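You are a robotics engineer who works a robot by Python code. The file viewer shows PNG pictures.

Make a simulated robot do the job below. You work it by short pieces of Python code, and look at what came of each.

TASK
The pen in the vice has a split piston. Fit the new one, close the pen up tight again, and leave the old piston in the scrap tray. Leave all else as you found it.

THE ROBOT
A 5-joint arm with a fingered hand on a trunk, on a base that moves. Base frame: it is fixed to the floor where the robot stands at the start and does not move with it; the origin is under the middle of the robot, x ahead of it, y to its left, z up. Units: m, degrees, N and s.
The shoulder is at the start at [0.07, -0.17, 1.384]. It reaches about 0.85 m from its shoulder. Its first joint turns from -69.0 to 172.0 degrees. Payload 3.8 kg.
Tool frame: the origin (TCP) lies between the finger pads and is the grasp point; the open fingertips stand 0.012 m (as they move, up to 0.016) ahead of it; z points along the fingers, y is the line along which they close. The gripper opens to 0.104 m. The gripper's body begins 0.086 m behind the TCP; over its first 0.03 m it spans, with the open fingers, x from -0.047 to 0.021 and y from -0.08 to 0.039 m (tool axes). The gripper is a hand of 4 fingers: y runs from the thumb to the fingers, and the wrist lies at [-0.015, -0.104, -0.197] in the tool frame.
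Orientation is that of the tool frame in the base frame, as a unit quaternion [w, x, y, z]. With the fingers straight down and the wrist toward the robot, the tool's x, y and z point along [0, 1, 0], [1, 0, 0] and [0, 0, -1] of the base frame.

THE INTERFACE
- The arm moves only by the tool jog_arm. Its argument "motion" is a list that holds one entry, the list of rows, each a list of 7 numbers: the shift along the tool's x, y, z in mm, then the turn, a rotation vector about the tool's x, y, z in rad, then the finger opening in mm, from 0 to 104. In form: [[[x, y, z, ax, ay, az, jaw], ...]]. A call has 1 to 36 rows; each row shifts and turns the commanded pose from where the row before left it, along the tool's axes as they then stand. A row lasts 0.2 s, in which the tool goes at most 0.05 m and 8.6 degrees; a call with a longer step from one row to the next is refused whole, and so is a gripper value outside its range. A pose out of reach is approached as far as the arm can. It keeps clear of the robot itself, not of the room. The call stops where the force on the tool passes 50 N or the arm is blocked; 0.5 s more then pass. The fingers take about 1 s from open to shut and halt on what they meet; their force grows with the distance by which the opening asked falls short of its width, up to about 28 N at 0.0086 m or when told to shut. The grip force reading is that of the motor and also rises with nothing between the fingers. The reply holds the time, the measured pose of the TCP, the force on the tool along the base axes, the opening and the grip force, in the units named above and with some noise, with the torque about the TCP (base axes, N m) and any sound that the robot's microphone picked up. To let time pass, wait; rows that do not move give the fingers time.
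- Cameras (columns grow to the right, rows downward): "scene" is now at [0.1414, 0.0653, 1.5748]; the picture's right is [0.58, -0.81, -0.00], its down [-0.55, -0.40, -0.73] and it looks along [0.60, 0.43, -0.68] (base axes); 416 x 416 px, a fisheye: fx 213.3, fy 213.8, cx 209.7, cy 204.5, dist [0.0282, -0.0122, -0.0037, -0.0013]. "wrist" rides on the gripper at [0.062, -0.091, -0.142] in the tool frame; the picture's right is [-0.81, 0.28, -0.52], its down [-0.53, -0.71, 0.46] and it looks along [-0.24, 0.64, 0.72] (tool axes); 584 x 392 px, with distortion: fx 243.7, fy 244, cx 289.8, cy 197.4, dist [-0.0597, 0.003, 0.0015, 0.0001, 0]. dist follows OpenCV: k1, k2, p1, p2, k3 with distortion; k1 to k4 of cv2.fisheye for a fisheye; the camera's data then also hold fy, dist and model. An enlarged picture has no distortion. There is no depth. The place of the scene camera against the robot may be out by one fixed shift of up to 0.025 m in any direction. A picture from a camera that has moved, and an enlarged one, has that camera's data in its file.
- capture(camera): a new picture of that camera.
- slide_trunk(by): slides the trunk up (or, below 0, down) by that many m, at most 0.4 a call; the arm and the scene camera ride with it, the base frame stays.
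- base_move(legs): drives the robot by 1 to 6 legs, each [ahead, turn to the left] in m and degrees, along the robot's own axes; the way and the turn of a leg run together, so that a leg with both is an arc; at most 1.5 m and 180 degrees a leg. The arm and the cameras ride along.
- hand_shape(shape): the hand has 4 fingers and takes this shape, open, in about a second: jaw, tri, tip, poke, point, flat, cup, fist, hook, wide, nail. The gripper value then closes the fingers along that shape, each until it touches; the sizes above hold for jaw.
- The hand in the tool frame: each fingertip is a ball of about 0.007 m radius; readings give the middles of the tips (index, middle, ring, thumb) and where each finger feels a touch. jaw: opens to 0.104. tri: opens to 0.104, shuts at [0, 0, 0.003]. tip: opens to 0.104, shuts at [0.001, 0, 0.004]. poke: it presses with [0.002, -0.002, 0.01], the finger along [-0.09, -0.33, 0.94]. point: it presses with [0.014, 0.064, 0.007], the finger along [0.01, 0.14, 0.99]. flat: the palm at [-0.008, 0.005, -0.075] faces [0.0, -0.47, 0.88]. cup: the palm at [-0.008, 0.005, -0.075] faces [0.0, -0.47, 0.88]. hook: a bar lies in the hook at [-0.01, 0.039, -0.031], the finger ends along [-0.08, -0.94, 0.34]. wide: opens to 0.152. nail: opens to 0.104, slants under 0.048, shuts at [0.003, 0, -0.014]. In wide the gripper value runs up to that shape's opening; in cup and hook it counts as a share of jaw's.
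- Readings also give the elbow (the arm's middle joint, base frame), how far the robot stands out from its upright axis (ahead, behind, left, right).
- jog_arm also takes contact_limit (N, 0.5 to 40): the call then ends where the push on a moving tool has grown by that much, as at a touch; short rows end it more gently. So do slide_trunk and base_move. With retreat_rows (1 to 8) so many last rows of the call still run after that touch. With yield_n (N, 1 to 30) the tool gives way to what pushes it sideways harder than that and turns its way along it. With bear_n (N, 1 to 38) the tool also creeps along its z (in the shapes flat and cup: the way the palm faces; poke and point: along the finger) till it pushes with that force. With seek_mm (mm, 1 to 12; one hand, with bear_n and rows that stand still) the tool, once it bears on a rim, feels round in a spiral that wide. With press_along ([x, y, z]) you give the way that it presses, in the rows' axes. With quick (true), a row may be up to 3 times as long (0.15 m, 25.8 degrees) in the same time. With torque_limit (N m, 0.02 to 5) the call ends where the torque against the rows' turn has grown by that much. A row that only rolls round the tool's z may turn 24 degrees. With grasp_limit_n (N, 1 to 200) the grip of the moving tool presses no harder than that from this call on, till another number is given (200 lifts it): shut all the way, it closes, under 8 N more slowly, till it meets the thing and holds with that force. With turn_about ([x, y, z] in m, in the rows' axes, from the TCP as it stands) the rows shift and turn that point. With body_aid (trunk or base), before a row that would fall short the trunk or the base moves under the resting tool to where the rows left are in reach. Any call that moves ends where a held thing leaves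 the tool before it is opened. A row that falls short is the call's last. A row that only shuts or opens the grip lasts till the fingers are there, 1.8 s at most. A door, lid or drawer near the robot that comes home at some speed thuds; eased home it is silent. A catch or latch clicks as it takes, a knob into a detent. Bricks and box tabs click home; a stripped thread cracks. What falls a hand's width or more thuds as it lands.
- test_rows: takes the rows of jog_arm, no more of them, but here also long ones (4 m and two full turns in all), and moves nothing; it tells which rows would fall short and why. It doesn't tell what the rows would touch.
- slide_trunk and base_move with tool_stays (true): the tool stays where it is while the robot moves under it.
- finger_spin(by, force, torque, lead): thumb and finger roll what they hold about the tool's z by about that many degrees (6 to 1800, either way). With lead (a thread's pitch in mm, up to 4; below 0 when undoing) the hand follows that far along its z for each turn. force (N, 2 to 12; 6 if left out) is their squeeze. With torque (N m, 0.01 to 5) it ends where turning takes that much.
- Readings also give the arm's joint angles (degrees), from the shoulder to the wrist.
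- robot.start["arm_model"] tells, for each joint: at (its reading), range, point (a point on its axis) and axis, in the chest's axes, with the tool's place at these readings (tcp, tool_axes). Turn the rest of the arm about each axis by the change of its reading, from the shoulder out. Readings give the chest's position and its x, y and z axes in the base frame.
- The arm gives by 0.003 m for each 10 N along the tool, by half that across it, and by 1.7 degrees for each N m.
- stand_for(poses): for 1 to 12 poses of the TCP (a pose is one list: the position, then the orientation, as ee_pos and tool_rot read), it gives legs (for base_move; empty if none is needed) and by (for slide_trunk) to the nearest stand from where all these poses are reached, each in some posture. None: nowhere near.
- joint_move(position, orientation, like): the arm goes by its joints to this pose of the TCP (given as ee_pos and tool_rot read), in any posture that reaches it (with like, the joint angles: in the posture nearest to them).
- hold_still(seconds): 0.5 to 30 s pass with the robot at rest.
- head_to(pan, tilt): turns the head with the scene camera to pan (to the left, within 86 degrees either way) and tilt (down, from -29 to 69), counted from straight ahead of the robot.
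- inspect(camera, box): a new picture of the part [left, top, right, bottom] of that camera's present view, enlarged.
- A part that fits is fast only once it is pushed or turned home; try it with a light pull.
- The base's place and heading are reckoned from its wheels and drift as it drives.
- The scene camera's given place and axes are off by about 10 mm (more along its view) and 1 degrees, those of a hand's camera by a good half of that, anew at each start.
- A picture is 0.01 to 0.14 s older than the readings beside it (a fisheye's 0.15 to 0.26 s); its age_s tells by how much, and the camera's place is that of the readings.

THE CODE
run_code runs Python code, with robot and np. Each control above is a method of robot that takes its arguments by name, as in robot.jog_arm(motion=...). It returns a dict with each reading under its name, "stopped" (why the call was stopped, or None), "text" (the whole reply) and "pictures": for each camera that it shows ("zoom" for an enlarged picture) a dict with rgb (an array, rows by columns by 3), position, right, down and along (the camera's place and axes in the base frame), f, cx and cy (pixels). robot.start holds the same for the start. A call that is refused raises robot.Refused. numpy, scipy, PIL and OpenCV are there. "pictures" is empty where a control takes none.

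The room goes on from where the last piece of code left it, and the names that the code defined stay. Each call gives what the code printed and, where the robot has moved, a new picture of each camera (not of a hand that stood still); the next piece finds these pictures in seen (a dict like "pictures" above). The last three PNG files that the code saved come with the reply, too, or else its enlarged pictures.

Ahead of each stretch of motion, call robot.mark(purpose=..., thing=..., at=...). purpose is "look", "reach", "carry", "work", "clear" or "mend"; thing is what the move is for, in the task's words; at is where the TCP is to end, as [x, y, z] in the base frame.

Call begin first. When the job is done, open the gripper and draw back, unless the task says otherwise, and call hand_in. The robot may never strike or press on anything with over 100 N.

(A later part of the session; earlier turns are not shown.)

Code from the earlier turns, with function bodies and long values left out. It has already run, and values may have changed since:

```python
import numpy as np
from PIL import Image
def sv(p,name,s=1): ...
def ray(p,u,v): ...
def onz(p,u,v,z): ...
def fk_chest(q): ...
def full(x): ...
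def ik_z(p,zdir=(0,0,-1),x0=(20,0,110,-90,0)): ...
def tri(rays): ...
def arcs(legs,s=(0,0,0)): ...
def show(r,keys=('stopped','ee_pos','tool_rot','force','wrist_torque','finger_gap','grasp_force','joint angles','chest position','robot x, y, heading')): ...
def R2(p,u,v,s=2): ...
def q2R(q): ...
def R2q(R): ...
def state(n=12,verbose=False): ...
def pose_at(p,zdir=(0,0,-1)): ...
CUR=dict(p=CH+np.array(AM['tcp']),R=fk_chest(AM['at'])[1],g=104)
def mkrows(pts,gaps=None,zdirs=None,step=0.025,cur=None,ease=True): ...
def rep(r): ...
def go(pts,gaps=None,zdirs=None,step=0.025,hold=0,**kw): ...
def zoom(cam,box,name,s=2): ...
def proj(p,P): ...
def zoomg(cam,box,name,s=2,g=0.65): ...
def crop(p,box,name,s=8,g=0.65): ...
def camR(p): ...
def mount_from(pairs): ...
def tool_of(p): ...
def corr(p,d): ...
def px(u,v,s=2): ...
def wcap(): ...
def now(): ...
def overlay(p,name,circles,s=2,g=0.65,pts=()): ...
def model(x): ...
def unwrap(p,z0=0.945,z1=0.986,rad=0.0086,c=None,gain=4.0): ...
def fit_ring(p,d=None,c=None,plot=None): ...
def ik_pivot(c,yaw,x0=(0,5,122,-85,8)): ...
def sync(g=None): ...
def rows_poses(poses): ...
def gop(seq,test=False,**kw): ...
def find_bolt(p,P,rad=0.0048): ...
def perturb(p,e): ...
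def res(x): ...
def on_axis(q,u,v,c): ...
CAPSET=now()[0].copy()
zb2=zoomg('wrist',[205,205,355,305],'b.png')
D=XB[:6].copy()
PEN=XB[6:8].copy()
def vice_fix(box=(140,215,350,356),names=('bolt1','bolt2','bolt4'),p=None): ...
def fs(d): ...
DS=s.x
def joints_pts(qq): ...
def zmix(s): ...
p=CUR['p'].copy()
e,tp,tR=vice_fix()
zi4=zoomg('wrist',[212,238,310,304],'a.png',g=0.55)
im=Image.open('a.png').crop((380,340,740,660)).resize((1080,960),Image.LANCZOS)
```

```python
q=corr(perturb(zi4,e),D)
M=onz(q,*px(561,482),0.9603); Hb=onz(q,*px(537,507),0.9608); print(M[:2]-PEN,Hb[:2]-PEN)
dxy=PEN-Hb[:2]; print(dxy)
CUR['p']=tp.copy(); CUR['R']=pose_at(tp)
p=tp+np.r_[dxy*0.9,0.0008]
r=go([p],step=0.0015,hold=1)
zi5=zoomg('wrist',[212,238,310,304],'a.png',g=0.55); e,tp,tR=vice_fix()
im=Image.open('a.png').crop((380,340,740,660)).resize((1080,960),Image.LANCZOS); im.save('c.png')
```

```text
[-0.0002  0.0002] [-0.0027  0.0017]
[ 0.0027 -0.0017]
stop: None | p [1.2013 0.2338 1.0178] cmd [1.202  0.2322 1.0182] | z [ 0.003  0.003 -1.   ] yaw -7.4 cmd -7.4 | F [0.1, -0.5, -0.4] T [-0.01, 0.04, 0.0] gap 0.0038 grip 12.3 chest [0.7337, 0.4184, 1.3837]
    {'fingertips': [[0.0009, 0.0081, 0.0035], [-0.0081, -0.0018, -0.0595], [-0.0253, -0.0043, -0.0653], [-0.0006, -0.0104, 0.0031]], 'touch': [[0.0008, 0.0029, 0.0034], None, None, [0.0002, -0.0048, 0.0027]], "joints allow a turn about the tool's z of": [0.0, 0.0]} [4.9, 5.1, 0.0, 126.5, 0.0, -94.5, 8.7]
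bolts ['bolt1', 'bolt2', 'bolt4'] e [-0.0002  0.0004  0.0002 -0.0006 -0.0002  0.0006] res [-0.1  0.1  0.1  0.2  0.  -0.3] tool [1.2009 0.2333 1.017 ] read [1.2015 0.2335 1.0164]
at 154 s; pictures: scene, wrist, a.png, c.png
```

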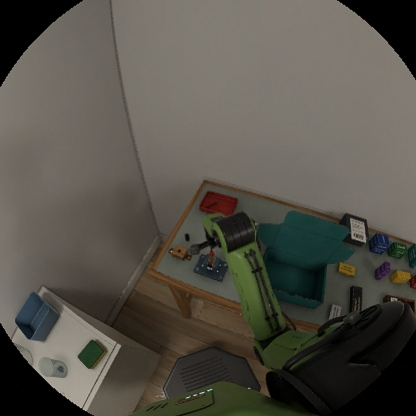

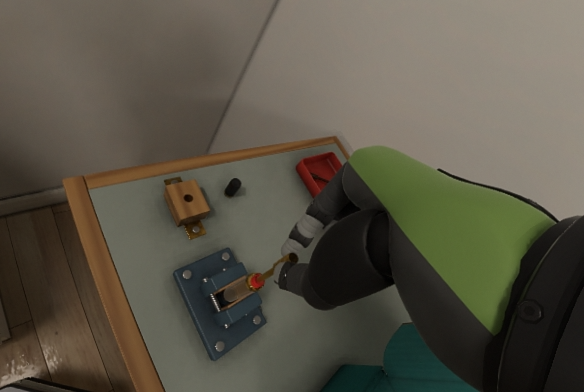

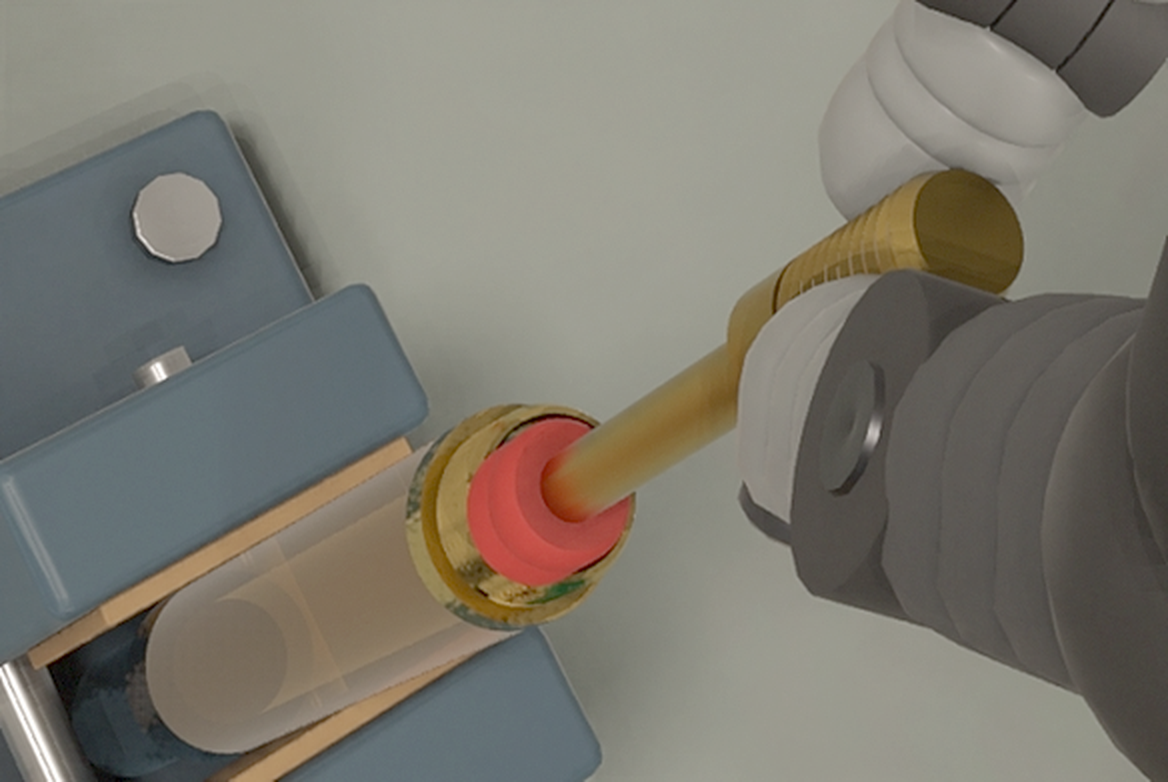

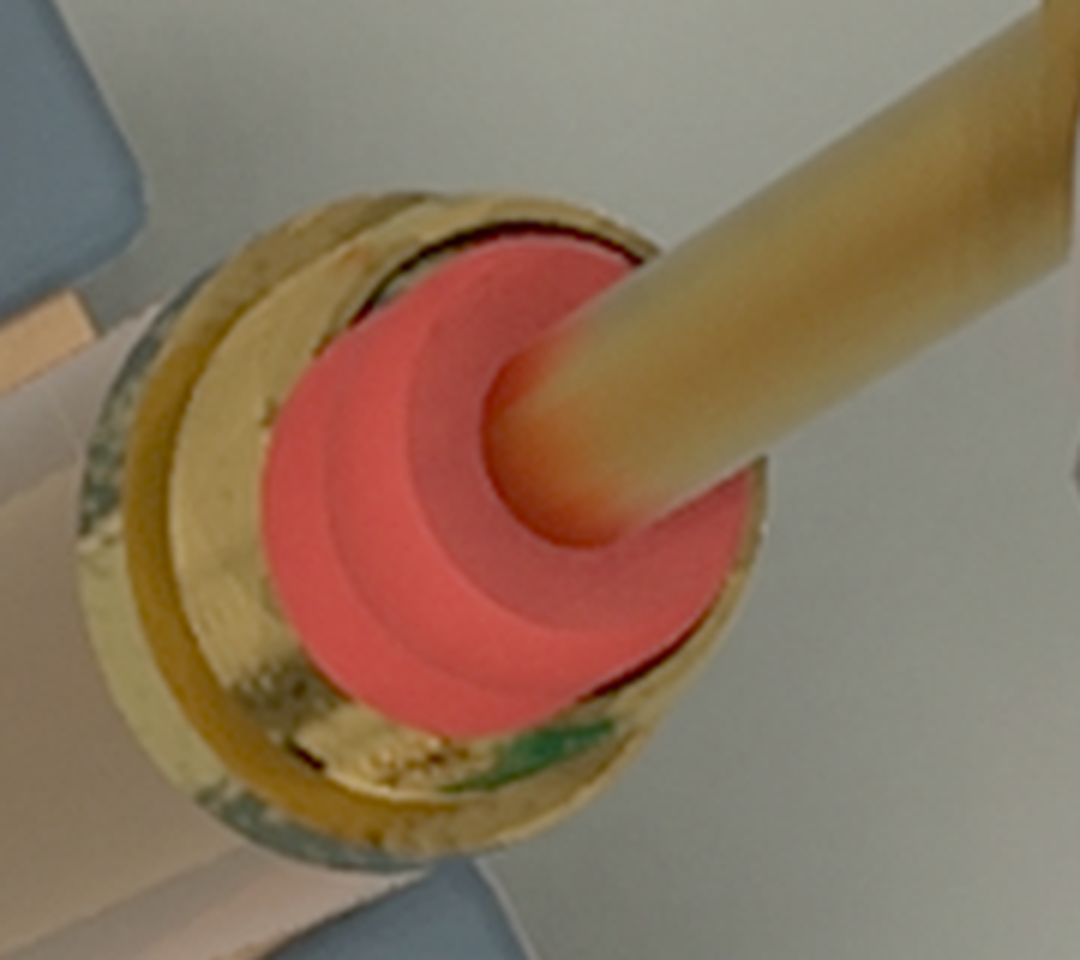

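```python
robot.mark(purpose='mend',thing='new piston',at=[1.202,0.232,1.021])
r=go([CUR['p']+[0,0,0.003]],step=0.003,hold=1)
zi6=zoomg('wrist',[212,238,310,304],'a.png',g=0.55); e,tp,tR=vice_fix()
zi6s=zoomg('scene',[196,236,231,271],'b.png')
im=Image.open('a.png').crop((380,340,740,660)).resize((1080,960),Image.LANCZOS); im.save('c.png')
```

```text
stop: None | p [1.2012 0.2333 1.0208] cmd [1.202  0.2322 1.0212] | z [ 0.004  0.001 -1.   ] yaw -7.4 cmd -7.5 | F [0.2, 0.2, -1.3] T [0.02, 0.0, 0.01] gap 0.0038 grip 12.0 chest [0.7338, 0.4184, 1.3837]
    {'fingertips': [[0.0009, 0.0081, 0.0035], [-0.0081, -0.0018, -0.0595], [-0.0253, -0.0043, -0.0653], [-0.0006, -0.0104, 0.0031]], 'touch': [[0.0005, 0.0047, 0.0041], None, None, [-0.0002, -0.0056, 0.0033]], "joints allow a turn about the tool's z of": [0.0, 0.0]} [5.2, 5.2, 0.0, 126.8, 0.0, -95.1, 8.7]
bolts ['bolt1', 'bolt2', 'bolt4'] e [-0.0005 -0.0002 -0.0009  0.     -0.0005  0.0002] res [ 0.  -0.1 -0.1  0.1  0.2  0.1] tool [1.2009 0.2329 1.0202] read [1.2008 0.2335 1.0199]
at 154 s; pictures: scene, wrist, a.png, b.png, c.png
```

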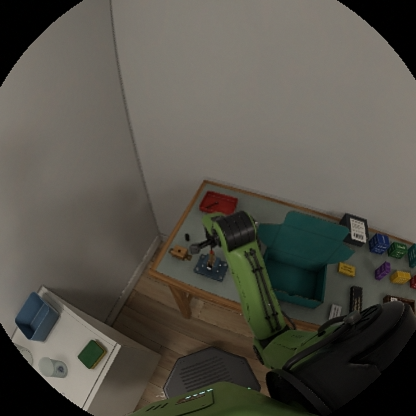

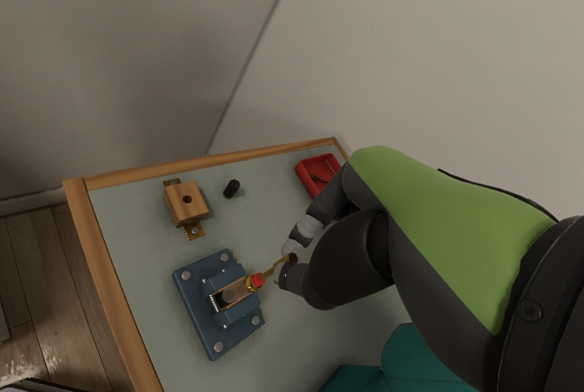

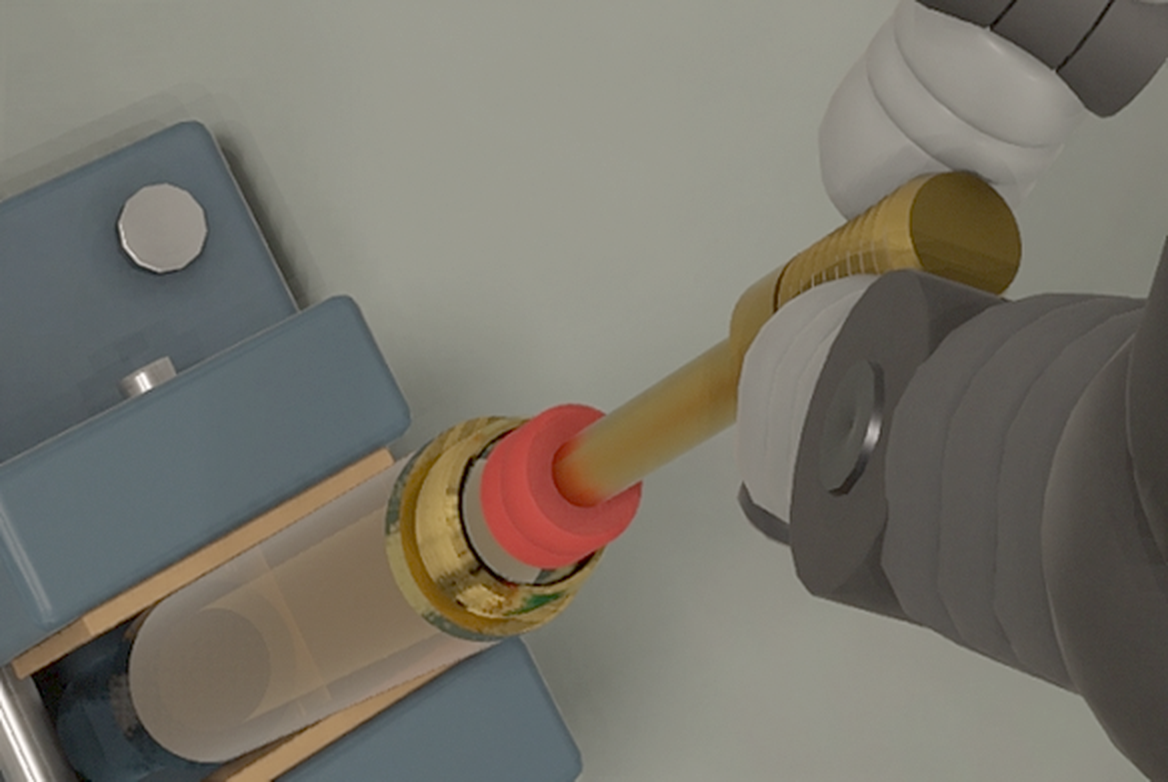

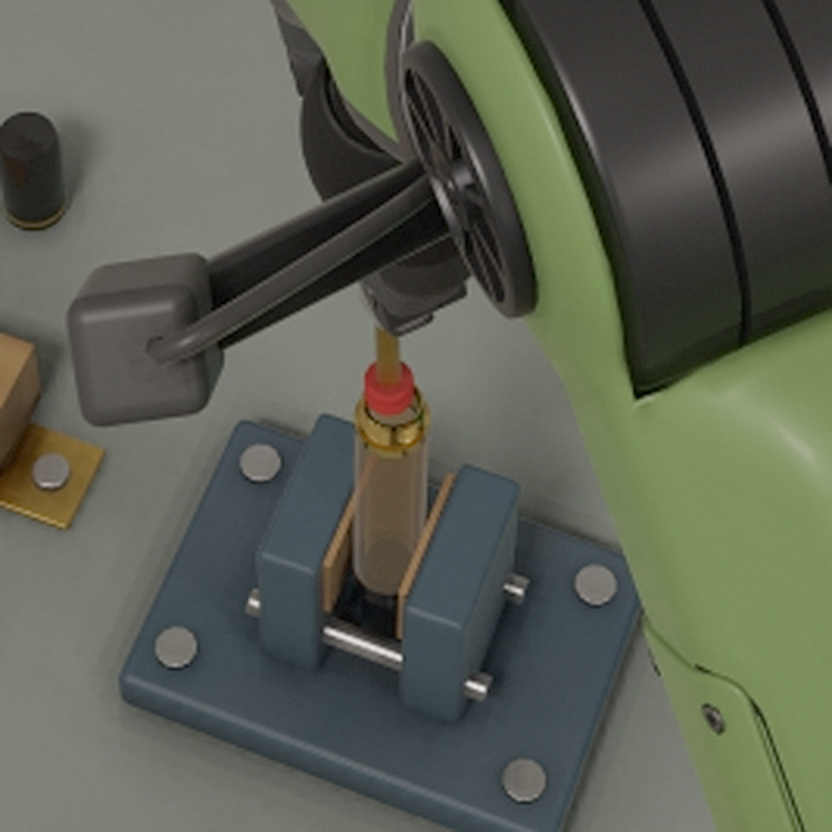

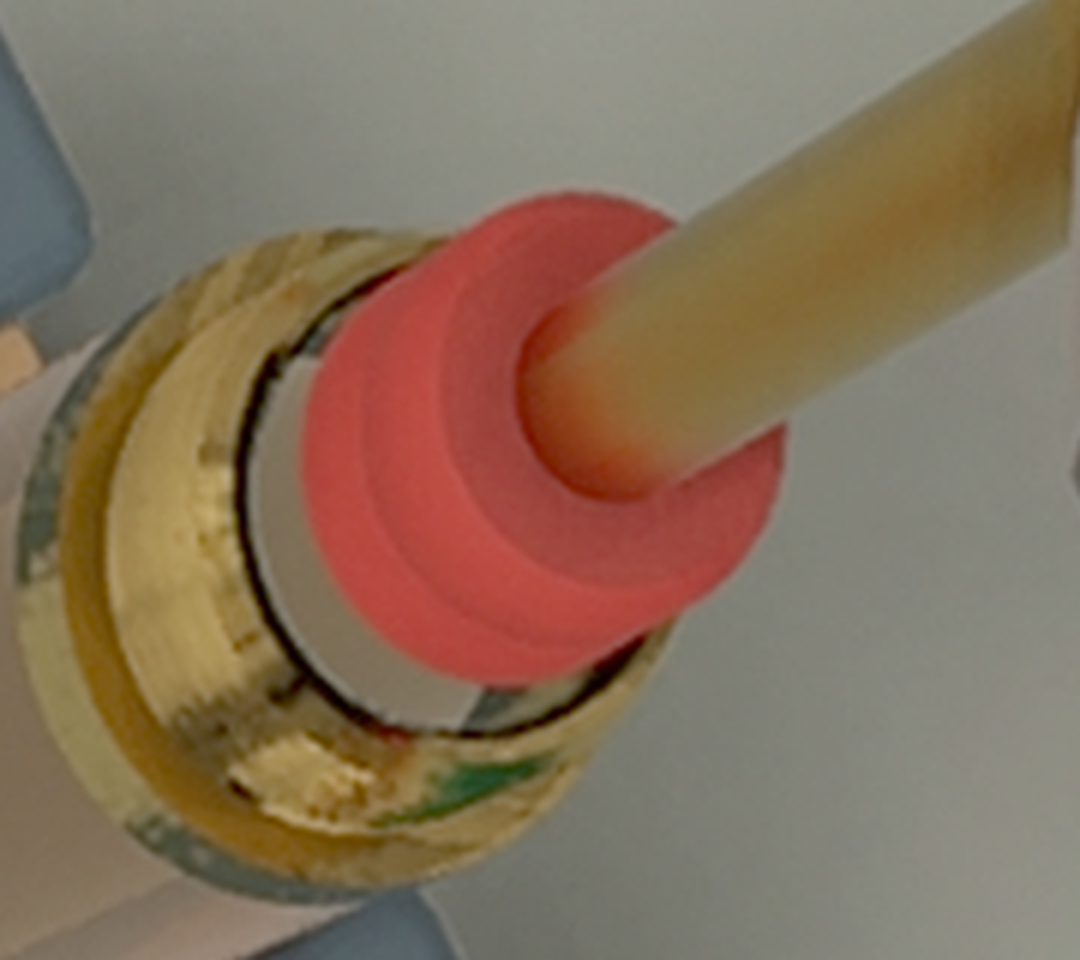

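```python
q=corr(perturb(zi6,e),D)
M=onz(q,*px(527,507),0.9603); Hb=onz(q,*px(539,502),0.9603+0.003); print(M[:2]-PEN,Hb[:2]-PEN)
print(onz(corr(zi6s,DS),*px(389,394),0.9635)[:2]-onz(corr(zi6s,DS),*px(393,408),0.9603)[:2])
dxy=M[:2]-Hb[:2]; print(dxy)
```

```text
[-0.0004  0.0003] [-0.0007  0.0006]
[0.0018 0.0002]
[ 0.0003 -0.0003]
at 154 s; pictures: none, as the robot has not moved
```

```python
robot.mark(purpose='work',thing='new piston',at=[1.1987,0.232,0.976])
p=CUR['p'].copy()
r=go([p+[0,-0.0005,-0.008],p+[-0.002,-0.0009,-0.034],p+[-0.0022,-0.0009,-0.046]],step=[0.002,0.005,0.002],contact_limit=3)
zi7=zoomg('wrist',[205,205,355,305],'a.png'); e,tp,tR=vice_fix()
```

```text
stop: None | p [1.2006 0.2316 0.9767] cmd [1.1998 0.2313 0.9752] | z [ 0.006  0.005 -1.   ] yaw -7.3 cmd -7.0 | F [0.0, 0.5, 2.3] T [0.02, -0.01, -0.01] gap 0.0038 grip 12.3 chest [0.7337, 0.4185, 1.3838]
    {'fingertips': [[0.0009, 0.0081, 0.0035], [-0.0081, -0.0018, -0.0595], [-0.0253, -0.0043, -0.0653], [-0.0006, -0.0104, 0.0031]], 'touch': [[0.0004, 0.0041, 0.004], None, None, [-0.0009, -0.0045, 0.0022]], "joints allow a turn about the tool's z of": [0.0, 0.0]} [0.6, 5.2, 0.0, 121.8, 0.0, -85.4, 9.1]
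bolts ['bolt1', 'bolt2', 'bolt4'] e [ 0.0001 -0.0009  0.0001  0.0006  0.0001  0.0006] res [-0.2  0.   0.  -0.   0.2 -0.1] tool [1.199  0.2318 0.9762] read [1.1983 0.2317 0.9756]
at 158 s; pictures: scene, wrist, a.png
```

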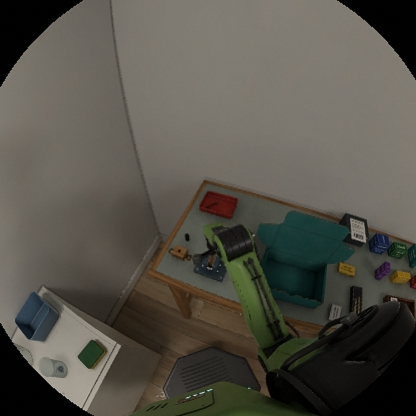

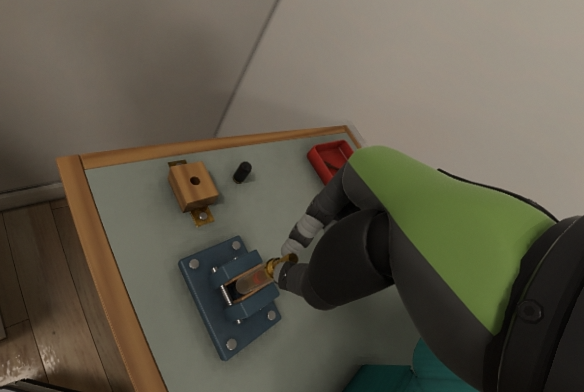

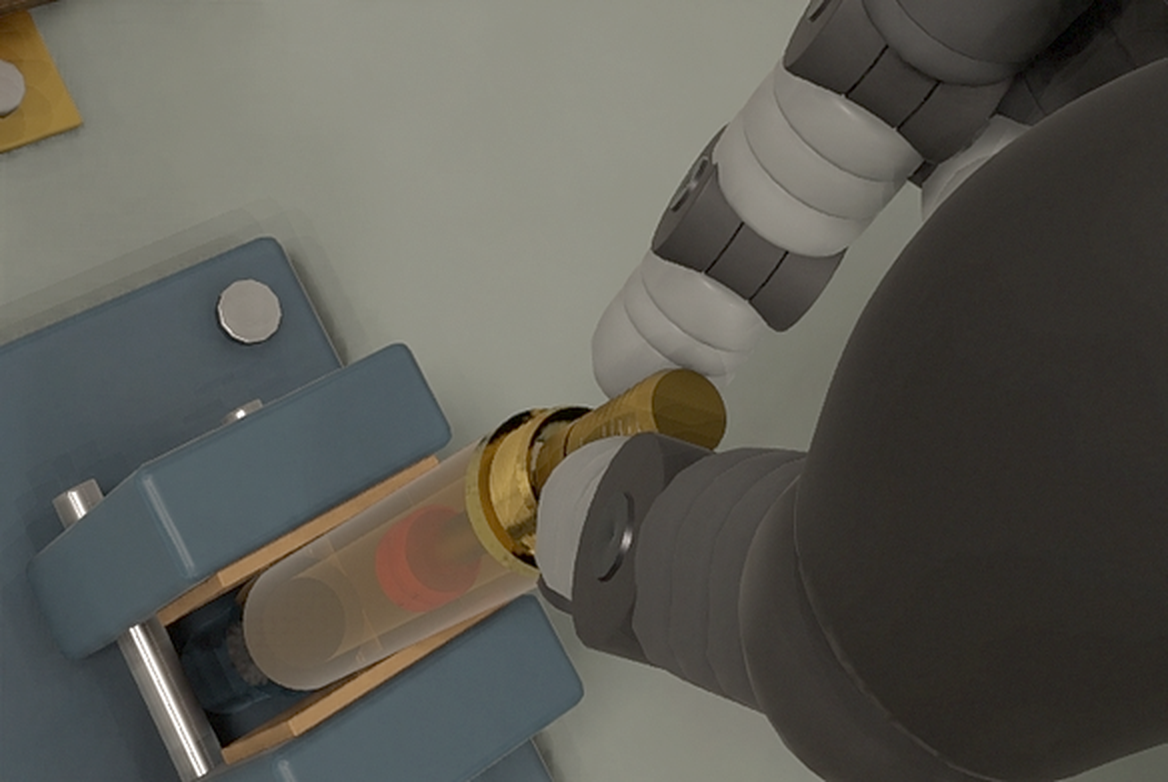

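```python
r=go([CUR['p']+[0,0,-0.004]],step=0.0007,hold=2,contact_limit=9)
zi8=zoomg('wrist',[205,205,355,305],'a.png'); e,tp,tR=vice_fix()
```

```text
stop: None | p [1.1983 0.2316 0.9752] cmd [1.1998 0.2313 0.9712] | z [ 0.01   0.004 -1.   ] yaw -7.2 cmd -6.9 | F [0.1, -0.8, 7.7] T [-0.02, -0.04, 0.01] gap 0.0042 grip 12.3 chest [0.7334, 0.4176, 1.3836]
    {'mean force': [0.11, -1.49, 7.73], 'fingertips': [[0.0009, 0.0081, 0.0035], [-0.0081, -0.0018, -0.0595], [-0.0253, -0.0043, -0.0653], [-0.0006, -0.0104, 0.0031]], 'touch': [[0.0012, 0.004, 0.004], None, None, [0.0017, -0.0051, 0.0027]], "joints allow a turn about the tool's z of": [0.0, 0.0], 'heard': 'snap'} [0.4, 5.2, 0.0, 121.5, 0.0, -84.7, 9.1]
bolts ['bolt1', 'bolt2', 'bolt4'] e [-0.0002  0.0002 -0.0013 -0.0005 -0.0003 -0.0002] res [ 0.1 -0.  -0.3  0.   0.3  0.1] tool [1.199  0.2317 0.9745] read [1.1995 0.2322 0.9747]
at 160 s; pictures: scene, wrist, a.png
```

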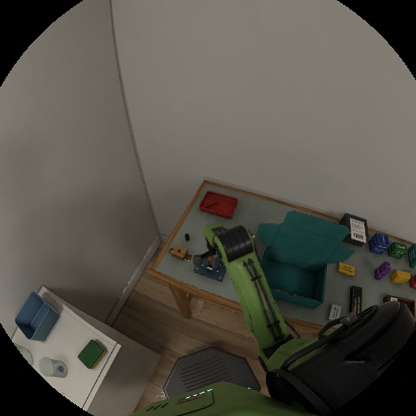

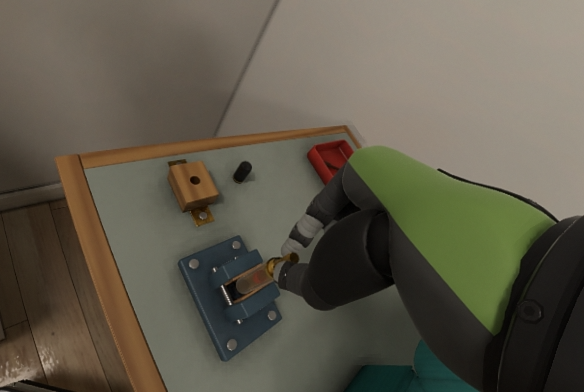

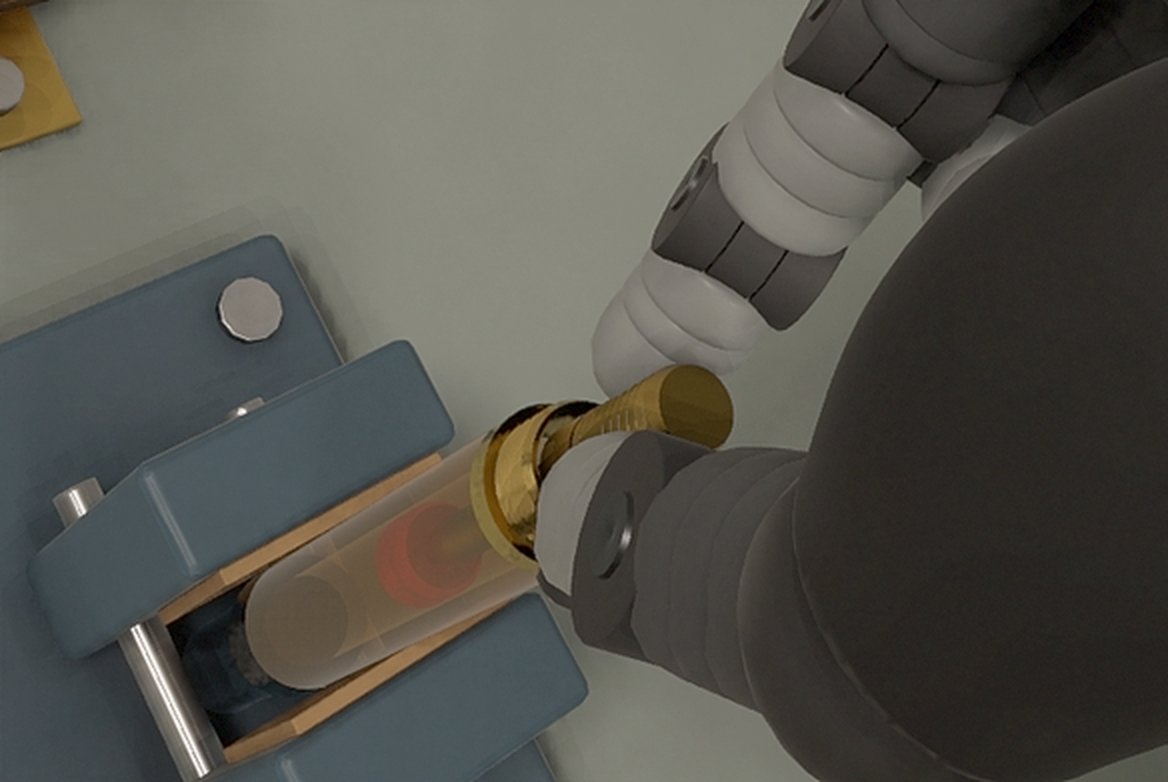

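```python
r=go([CUR['p']+[0,0,0.0036]],step=0.0018,hold=3)
for i in range(3):
    if r['mean force'][2]<-1.0: break
    r=go([CUR['p']+[0,0,0.0006]],step=0.001,hold=3)
zi9=zoomg('wrist',[205,205,355,305],'a.png'); e,tp,tR=vice_fix()
```

```text
stop: None | p [1.1992 0.2312 0.9746] cmd [1.1998 0.2313 0.9748] | z [ 0.007  0.004 -1.   ] yaw -7.1 cmd -7.0 | F [1.0, -1.7, 3.2] T [0.01, 0.04, 0.01] gap 0.0042 grip 11.9 chest [0.7354, 0.4171, 1.3826]
    {'mean force': [1.26, -1.49, 2.76], 'fingertips': [[0.0009, 0.0081, 0.0035], [-0.0081, -0.0018, -0.0595], [-0.0253, -0.0043, -0.0653], [0.001, -0.0101, 0.0031]], 'touch': [[0.001, 0.0036, 0.004], None, None, [0.0016, -0.0047, 0.0032]], "joints allow a turn about the tool's z of": [0.0, 0.0]} [0.4, 5.2, 0.0, 121.8, 0.0, -85.1, 9.1]
stop: None | p [1.1995 0.2315 0.9748] cmd [1.1998 0.2313 0.9754] | z [ 0.005  0.007 -1.   ] yaw -7.1 cmd -7.0 | F [0.6, -1.0, 0.5] T [0.0, -0.04, 0.04] gap 0.0039 grip 11.7 chest [0.7352, 0.4169, 1.3826]
    {'mean force': [0.55, -1.52, 1.64], 'fingertips': [[0.0009, 0.0081, 0.0035], [-0.0081, -0.0018, -0.0595], [-0.0253, -0.0043, -0.0653], [0.0006, -0.0104, 0.0033]], 'touch': [[0.0008, 0.0043, 0.0039], None, None, [0.0, -0.0051, 0.0027]], "joints allow a turn about the tool's z of": [0.0, 0.0]} [0.6, 5.1, 0.0, 121.7, 0.0, -85.3, 9.0]
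stop: None | p [1.1996 0.2312 0.9749] cmd [1.1998 0.2313 0.976 ] | z [ 0.005  0.004 -1.   ] yaw -7.3 cmd -7.0 | F [0.0, -1.4, 1.2] T [-0.04, -0.03, -0.03] gap 0.0037 grip 11.5 chest [0.7352, 0.4171, 1.3826]
    {'mean force': [0.41, -0.91, 0.79], 'fingertips': [[0.0009, 0.0081, 0.0035], [-0.0081, -0.0018, -0.0595], [-0.0253, -0.0043, -0.0653], [0.0006, -0.0104, 0.0033]], 'touch': [[0.0019, 0.0044, 0.0037], None, None, [0.0013, -0.0048, 0.0026]], "joints allow a turn about the tool's z of": [0.0, 0.0]} [0.6, 5.2, 0.0, 121.7, 0.0, -85.3, 9.1]
stop: None | p [1.1995 0.2313 0.9759] cmd [1.1998 0.2313 0.9766] | z [ 0.003  0.005 -1.   ] yaw -7.3 cmd -7.0 | F [0.6, 0.3, -2.1] T [0.0, -0.05, 0.01] gap 0.0036 grip 11.7 chest [0.7355, 0.4172, 1.3826]
    {'mean force': [0.25, -0.06, -1.14], 'fingertips': [[0.0009, 0.0081, 0.0035], [-0.0081, -0.0018, -0.0595], [-0.0253, -0.0043, -0.0653], [0.001, -0.0088, 0.0037]], 'touch': [[0.0012, 0.0039, 0.004], None, None, [0.0004, -0.0043, 0.0033]], "joints allow a turn about the tool's z of": [0.0, 0.0]} [0.6, 5.2, 0.0, 121.8, 0.0, -85.4, 9.1]
bolts ['bolt1', 'bolt2', 'bolt4'] e [-0.0001 -0.0002 -0.0008  0.0002 -0.0003 -0.0006] res [ 0.4  0.1 -0.3 -0.1 -0.1  0. ] tool [1.1991 0.2313 0.9758] read [1.1989 0.2316 0.9764]
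at 164 s; pictures: scene, wrist, a.png
```

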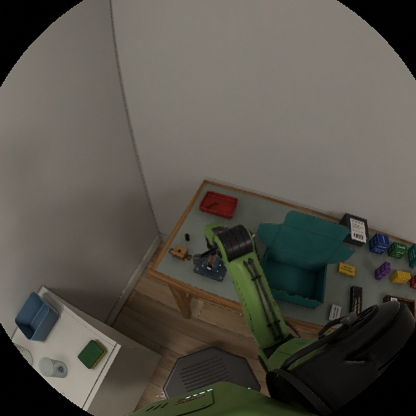

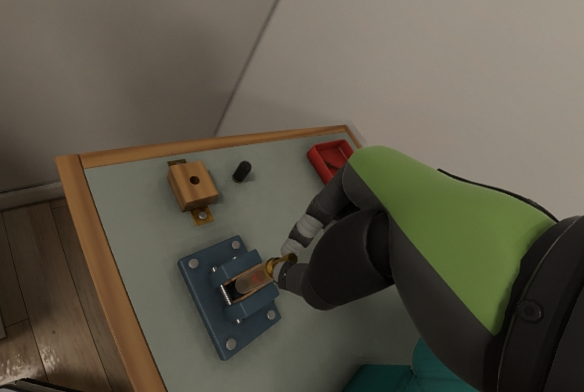

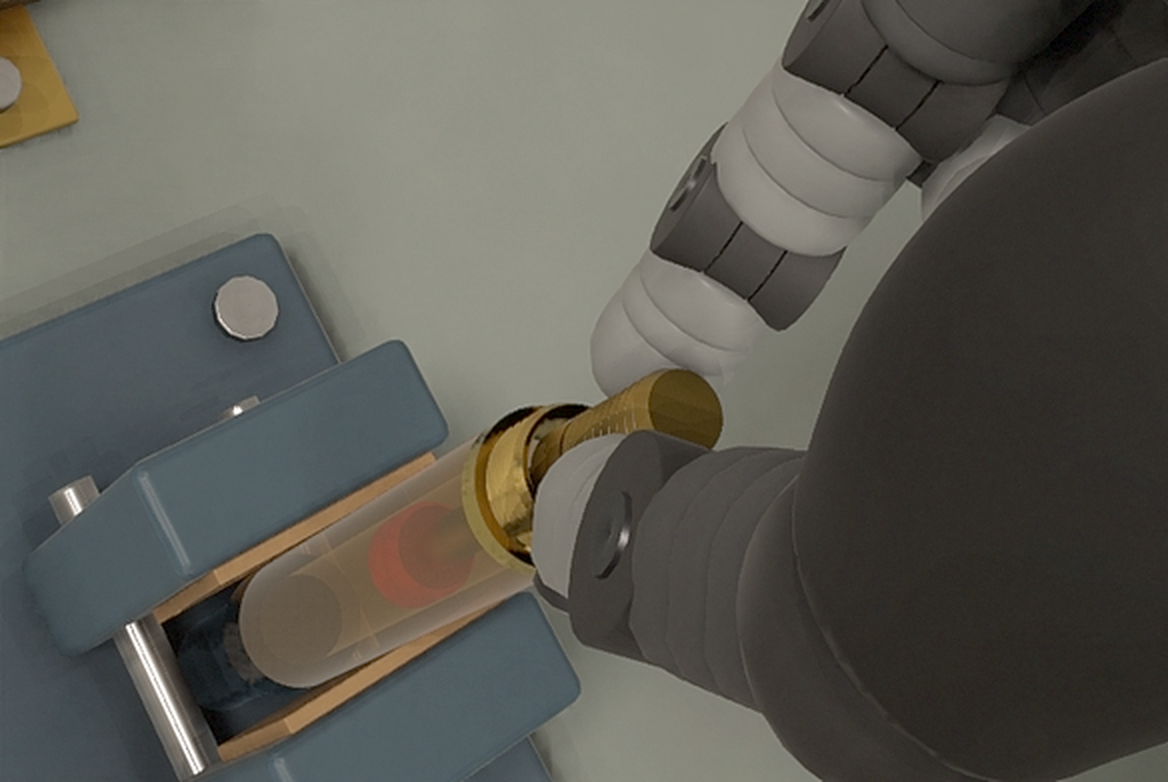

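```python
CUR['p']=tp.copy(); CUR['R']=pose_at(tp)
robot.mark(purpose='clear',thing='new piston',at=[1.199,0.231,1.005])
r=robot.jog_arm(motion=[[[0,0,0,0,0,0,24]]]); CUR['g']=24; rep(r)
zr=zoomg('wrist',[205,205,355,305],'a.png'); e,tp,tR=vice_fix()
r=go([(*CUR['p'][:2],1.004)],[28],step=0.014)
robot.mark(purpose='reach',thing="pen's end cap",at=CAPSET.round(4).tolist())
path=[(1.225,0.238,1.018),(1.27,0.249,1.015),(1.32,0.26,0.985),(1.346,0.266,0.94),(*CAPSET[:2],0.895),(*CAPSET[:2],0.8595)]
r=go(path,[30,32,34,34,34,34],step=[0.03,0.035,0.035,0.03,0.024,0.009],hold=1); print(now()[0])
zq=zoomg('wrist',[205,205,355,305],'b.png')
Image.fromarray((np.clip(((zq['rgb'].astype(float)+zb2['rgb'])/510)**0.65,0,1)*255).astype('uint8')).resize((1168,782),Image.LANCZOS).save('c.png')
```

```text
stop: None | p [1.1993 0.2312 0.9755] cmd [1.1991 0.2313 0.9758] | z [ 0.005  0.004 -1.   ] yaw -7.3 cmd -7.0 | F [-0.1, 0.5, -0.3] T [-0.03, 0.01, 0.01] gap 0.0228 grip 0.0 chest [0.7353, 0.4173, 1.3826]
    {'mean force': [0.04, 0.17, -0.31], 'fingertips': [[-0.0003, 0.0193, 0.0039], [-0.0078, -0.0039, -0.0477], [-0.025, -0.0067, -0.0555], [0.0, -0.0206, 0.003]], "joints allow a turn about the tool's z of": [0.0, 0.0]} [0.7, 5.2, 0.0, 121.8, 0.0, -85.6, 9.1]
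bolts ['bolt1', 'bolt2', 'bolt4'] e [-0.0002  0.0008 -0.0004 -0.001  -0.0003 -0.0002] res [ 0.3  0.1 -0.2  0.1 -0.1 -0.2] tool [1.1992 0.2313 0.9764] read [1.2003 0.2316 0.9767]
stop: None | p [1.1992 0.233  1.0042] cmd [1.1991 0.2313 1.004 ] | z [ 0.006 -0.    -1.   ] yaw -7.4 cmd -7.4 | F [0.4, 0.1, -0.6] T [-0.01, 0.01, -0.02] gap 0.0252 grip 0.0 chest [0.7354, 0.4173, 1.3826]
    {'fingertips': [[-0.0003, 0.0193, 0.0039], [-0.0078, -0.0039, -0.0477], [-0.0248, -0.0071, -0.0545], [0.0007, -0.0218, 0.0028]], "joints allow a turn about the tool's z of": [0.0, 0.0]} [3.2, 5.3, 0.0, 125.4, 0.0, -91.6, 8.9]
stop: None | p [1.3506 0.2672 0.8594] cmd [1.3507 0.2673 0.8595] | z [ 0.003  0.    -1.   ] yaw 0.3 cmd 0.5 | F [0.7, -0.2, 0.7] T [0.02, -0.03, -0.01] gap 0.0311 grip 0.0 chest [0.7355, 0.4173, 1.3826]
    {'fingertips': [[-0.0001, 0.0241, 0.0035], [-0.0078, -0.0039, -0.0477], [-0.0248, -0.0071, -0.0545], [0.0002, -0.0248, 0.0024]], "joints allow a turn about the tool's z of": [0.0, 0.0]} [22.6, -0.3, 0.0, 68.2, 0.0, -53.6, -0.2]
[1.3501 0.2679 0.8604]
at 170 s; pictures: scene, wrist, a.png, b.png, c.png
```

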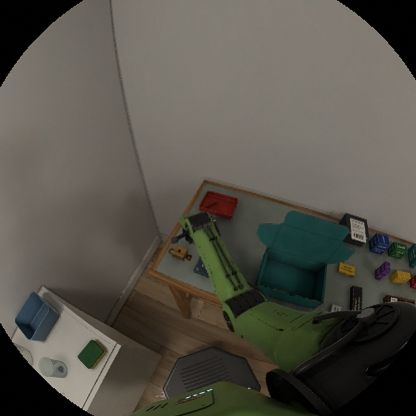

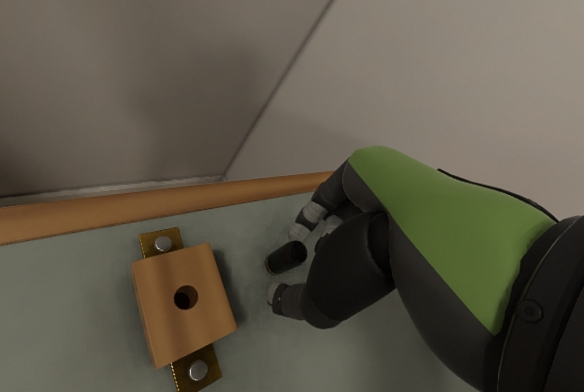

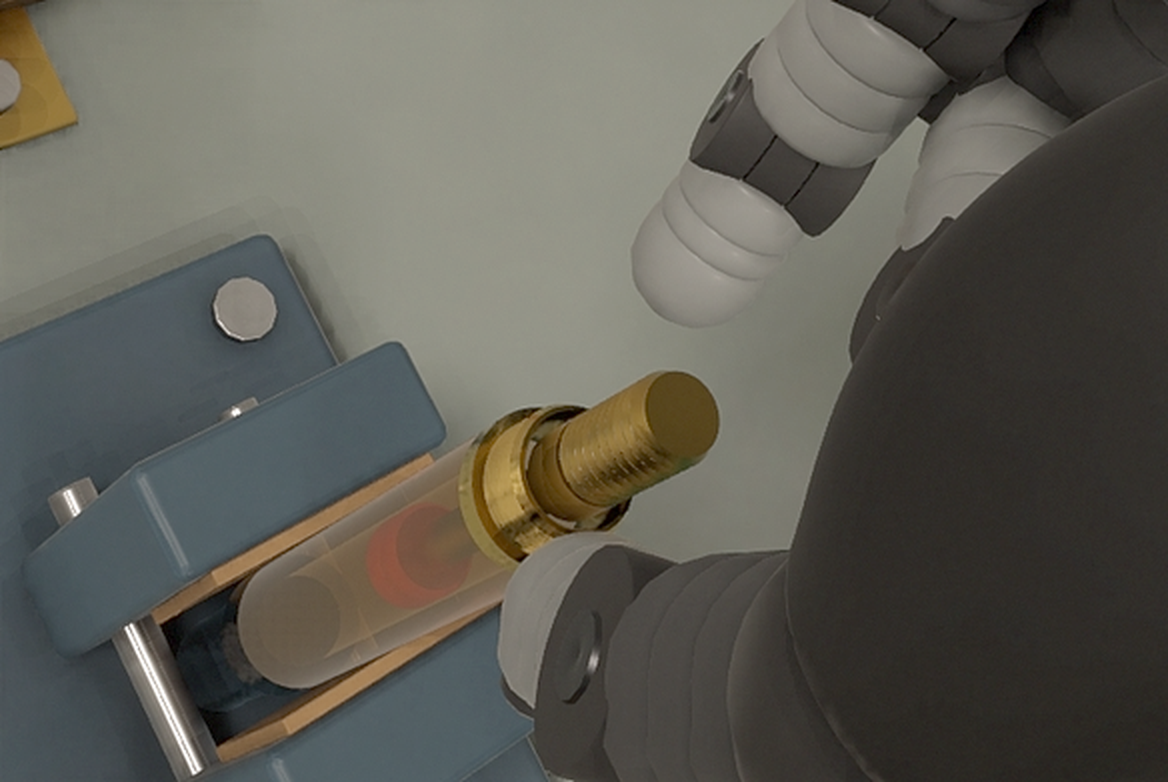

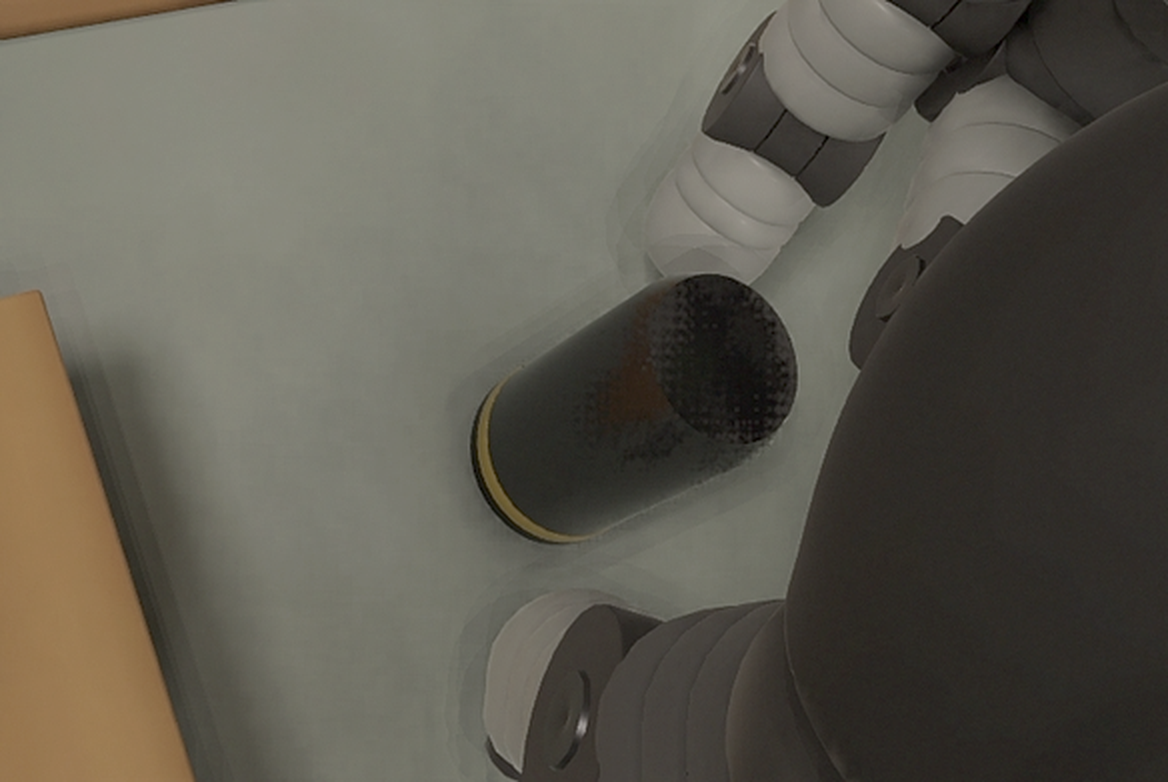

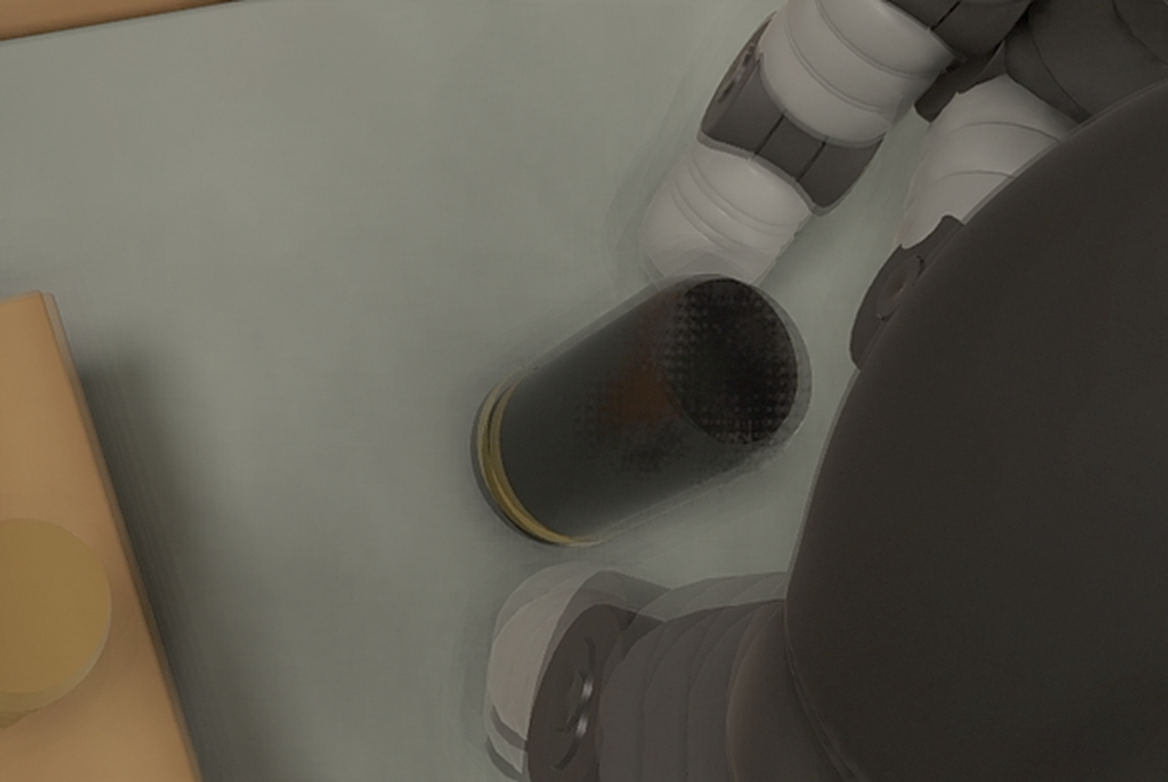

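```python
p=CUR['p']+[0.0002,0.0006,-0.0008]
rows,end=mkrows([p],[24]); rows+=[[0,0,0,0,0,0,0]]*3
r=robot.jog_arm(motion=[rows],grasp_limit_n=7); CUR.update(end); CUR['g']=0; rep(r)
zq2=zoomg('wrist',[205,205,355,305],'a.png')
if r.get('touch') and r['touch'][0] and r['touch'][3]:
    robot.mark(purpose='carry',thing="pen's end cap",at=[1.1984,0.2315,0.976])
    path=[(*p[:2],0.885),(1.345,0.266,0.94),(1.315,0.259,0.99),(1.26,0.246,1.02),(1.21,0.234,1.02),(1.1984,0.2313,1.013),(1.1984,0.2313,1.005)]
    r=go(path,step=[0.013,0.03,0.035,0.035,0.026,0.008,0.004],hold=1)
    zq3=zoomg('wrist',[212,225,322,299],'b.png',g=0.55); e,tp,tR=vice_fix()
    zq3s=zoomg('scene',[196,236,231,271],'c.png')
```

```text
stop: None | p [1.3513 0.2691 0.8577] cmd [1.3509 0.2679 0.8587] | z [ 0.003  0.    -1.   ] yaw 0.3 cmd 0.6 | F [0.3, 0.4, 1.2] T [0.02, 0.02, 0.0] gap 0.0128 grip 6.8 chest [0.7353, 0.4173, 1.3826]
    {'mean force': [-0.1, -0.11, 0.35], 'fingertips': [[0.0018, 0.0112, 0.0037], [-0.0083, -0.0026, -0.0554], [-0.025, -0.0073, -0.0613], [0.0001, -0.0166, 0.003]], 'touch': [[0.0018, 0.0059, 0.0048], None, None, [0.0022, -0.0107, 0.0031]], "joints allow a turn about the tool's z of": [0.0, 0.0]} [22.8, -0.3, 0.0, 67.7, 0.0, -53.3, -0.2]
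stop: None | p [1.1979 0.2323 1.0053] cmd [1.1984 0.2313 1.005 ] | z [ 0.005  0.004 -1.   ] yaw -7.5 cmd -7.5 | F [-0.2, 0.5, 0.0] T [0.01, 0.03, 0.0] gap 0.013 grip 6.8 chest [0.7353, 0.4173, 1.3826]
    {'fingertips': [[0.0018, 0.0112, 0.0037], [-0.009, -0.0024, -0.0588], [-0.0243, -0.0037, -0.0658], [0.0005, -0.0158, 0.0034]], 'touch': [[0.0025, 0.0068, 0.0037], None, None, [0.0022, -0.01, 0.0026]], "joints allow a turn about the tool's z of": [0.0, 0.0]} [3.1, 5.3, 0.0, 125.6, 0.0, -91.8, 9.0]
bolts ['bolt1', 'bolt2', 'bolt4'] e [ 0.0002  0.0006 -0.0004 -0.0006  0.0001 -0.0005] res [ 0.2  0.2 -0.3 -0.1  0.  -0.1] tool [1.1983 0.2322 1.0046] read [1.199  0.2321 1.0052]
at 175 s; pictures: scene, wrist, a.png, b.png, c.png
```

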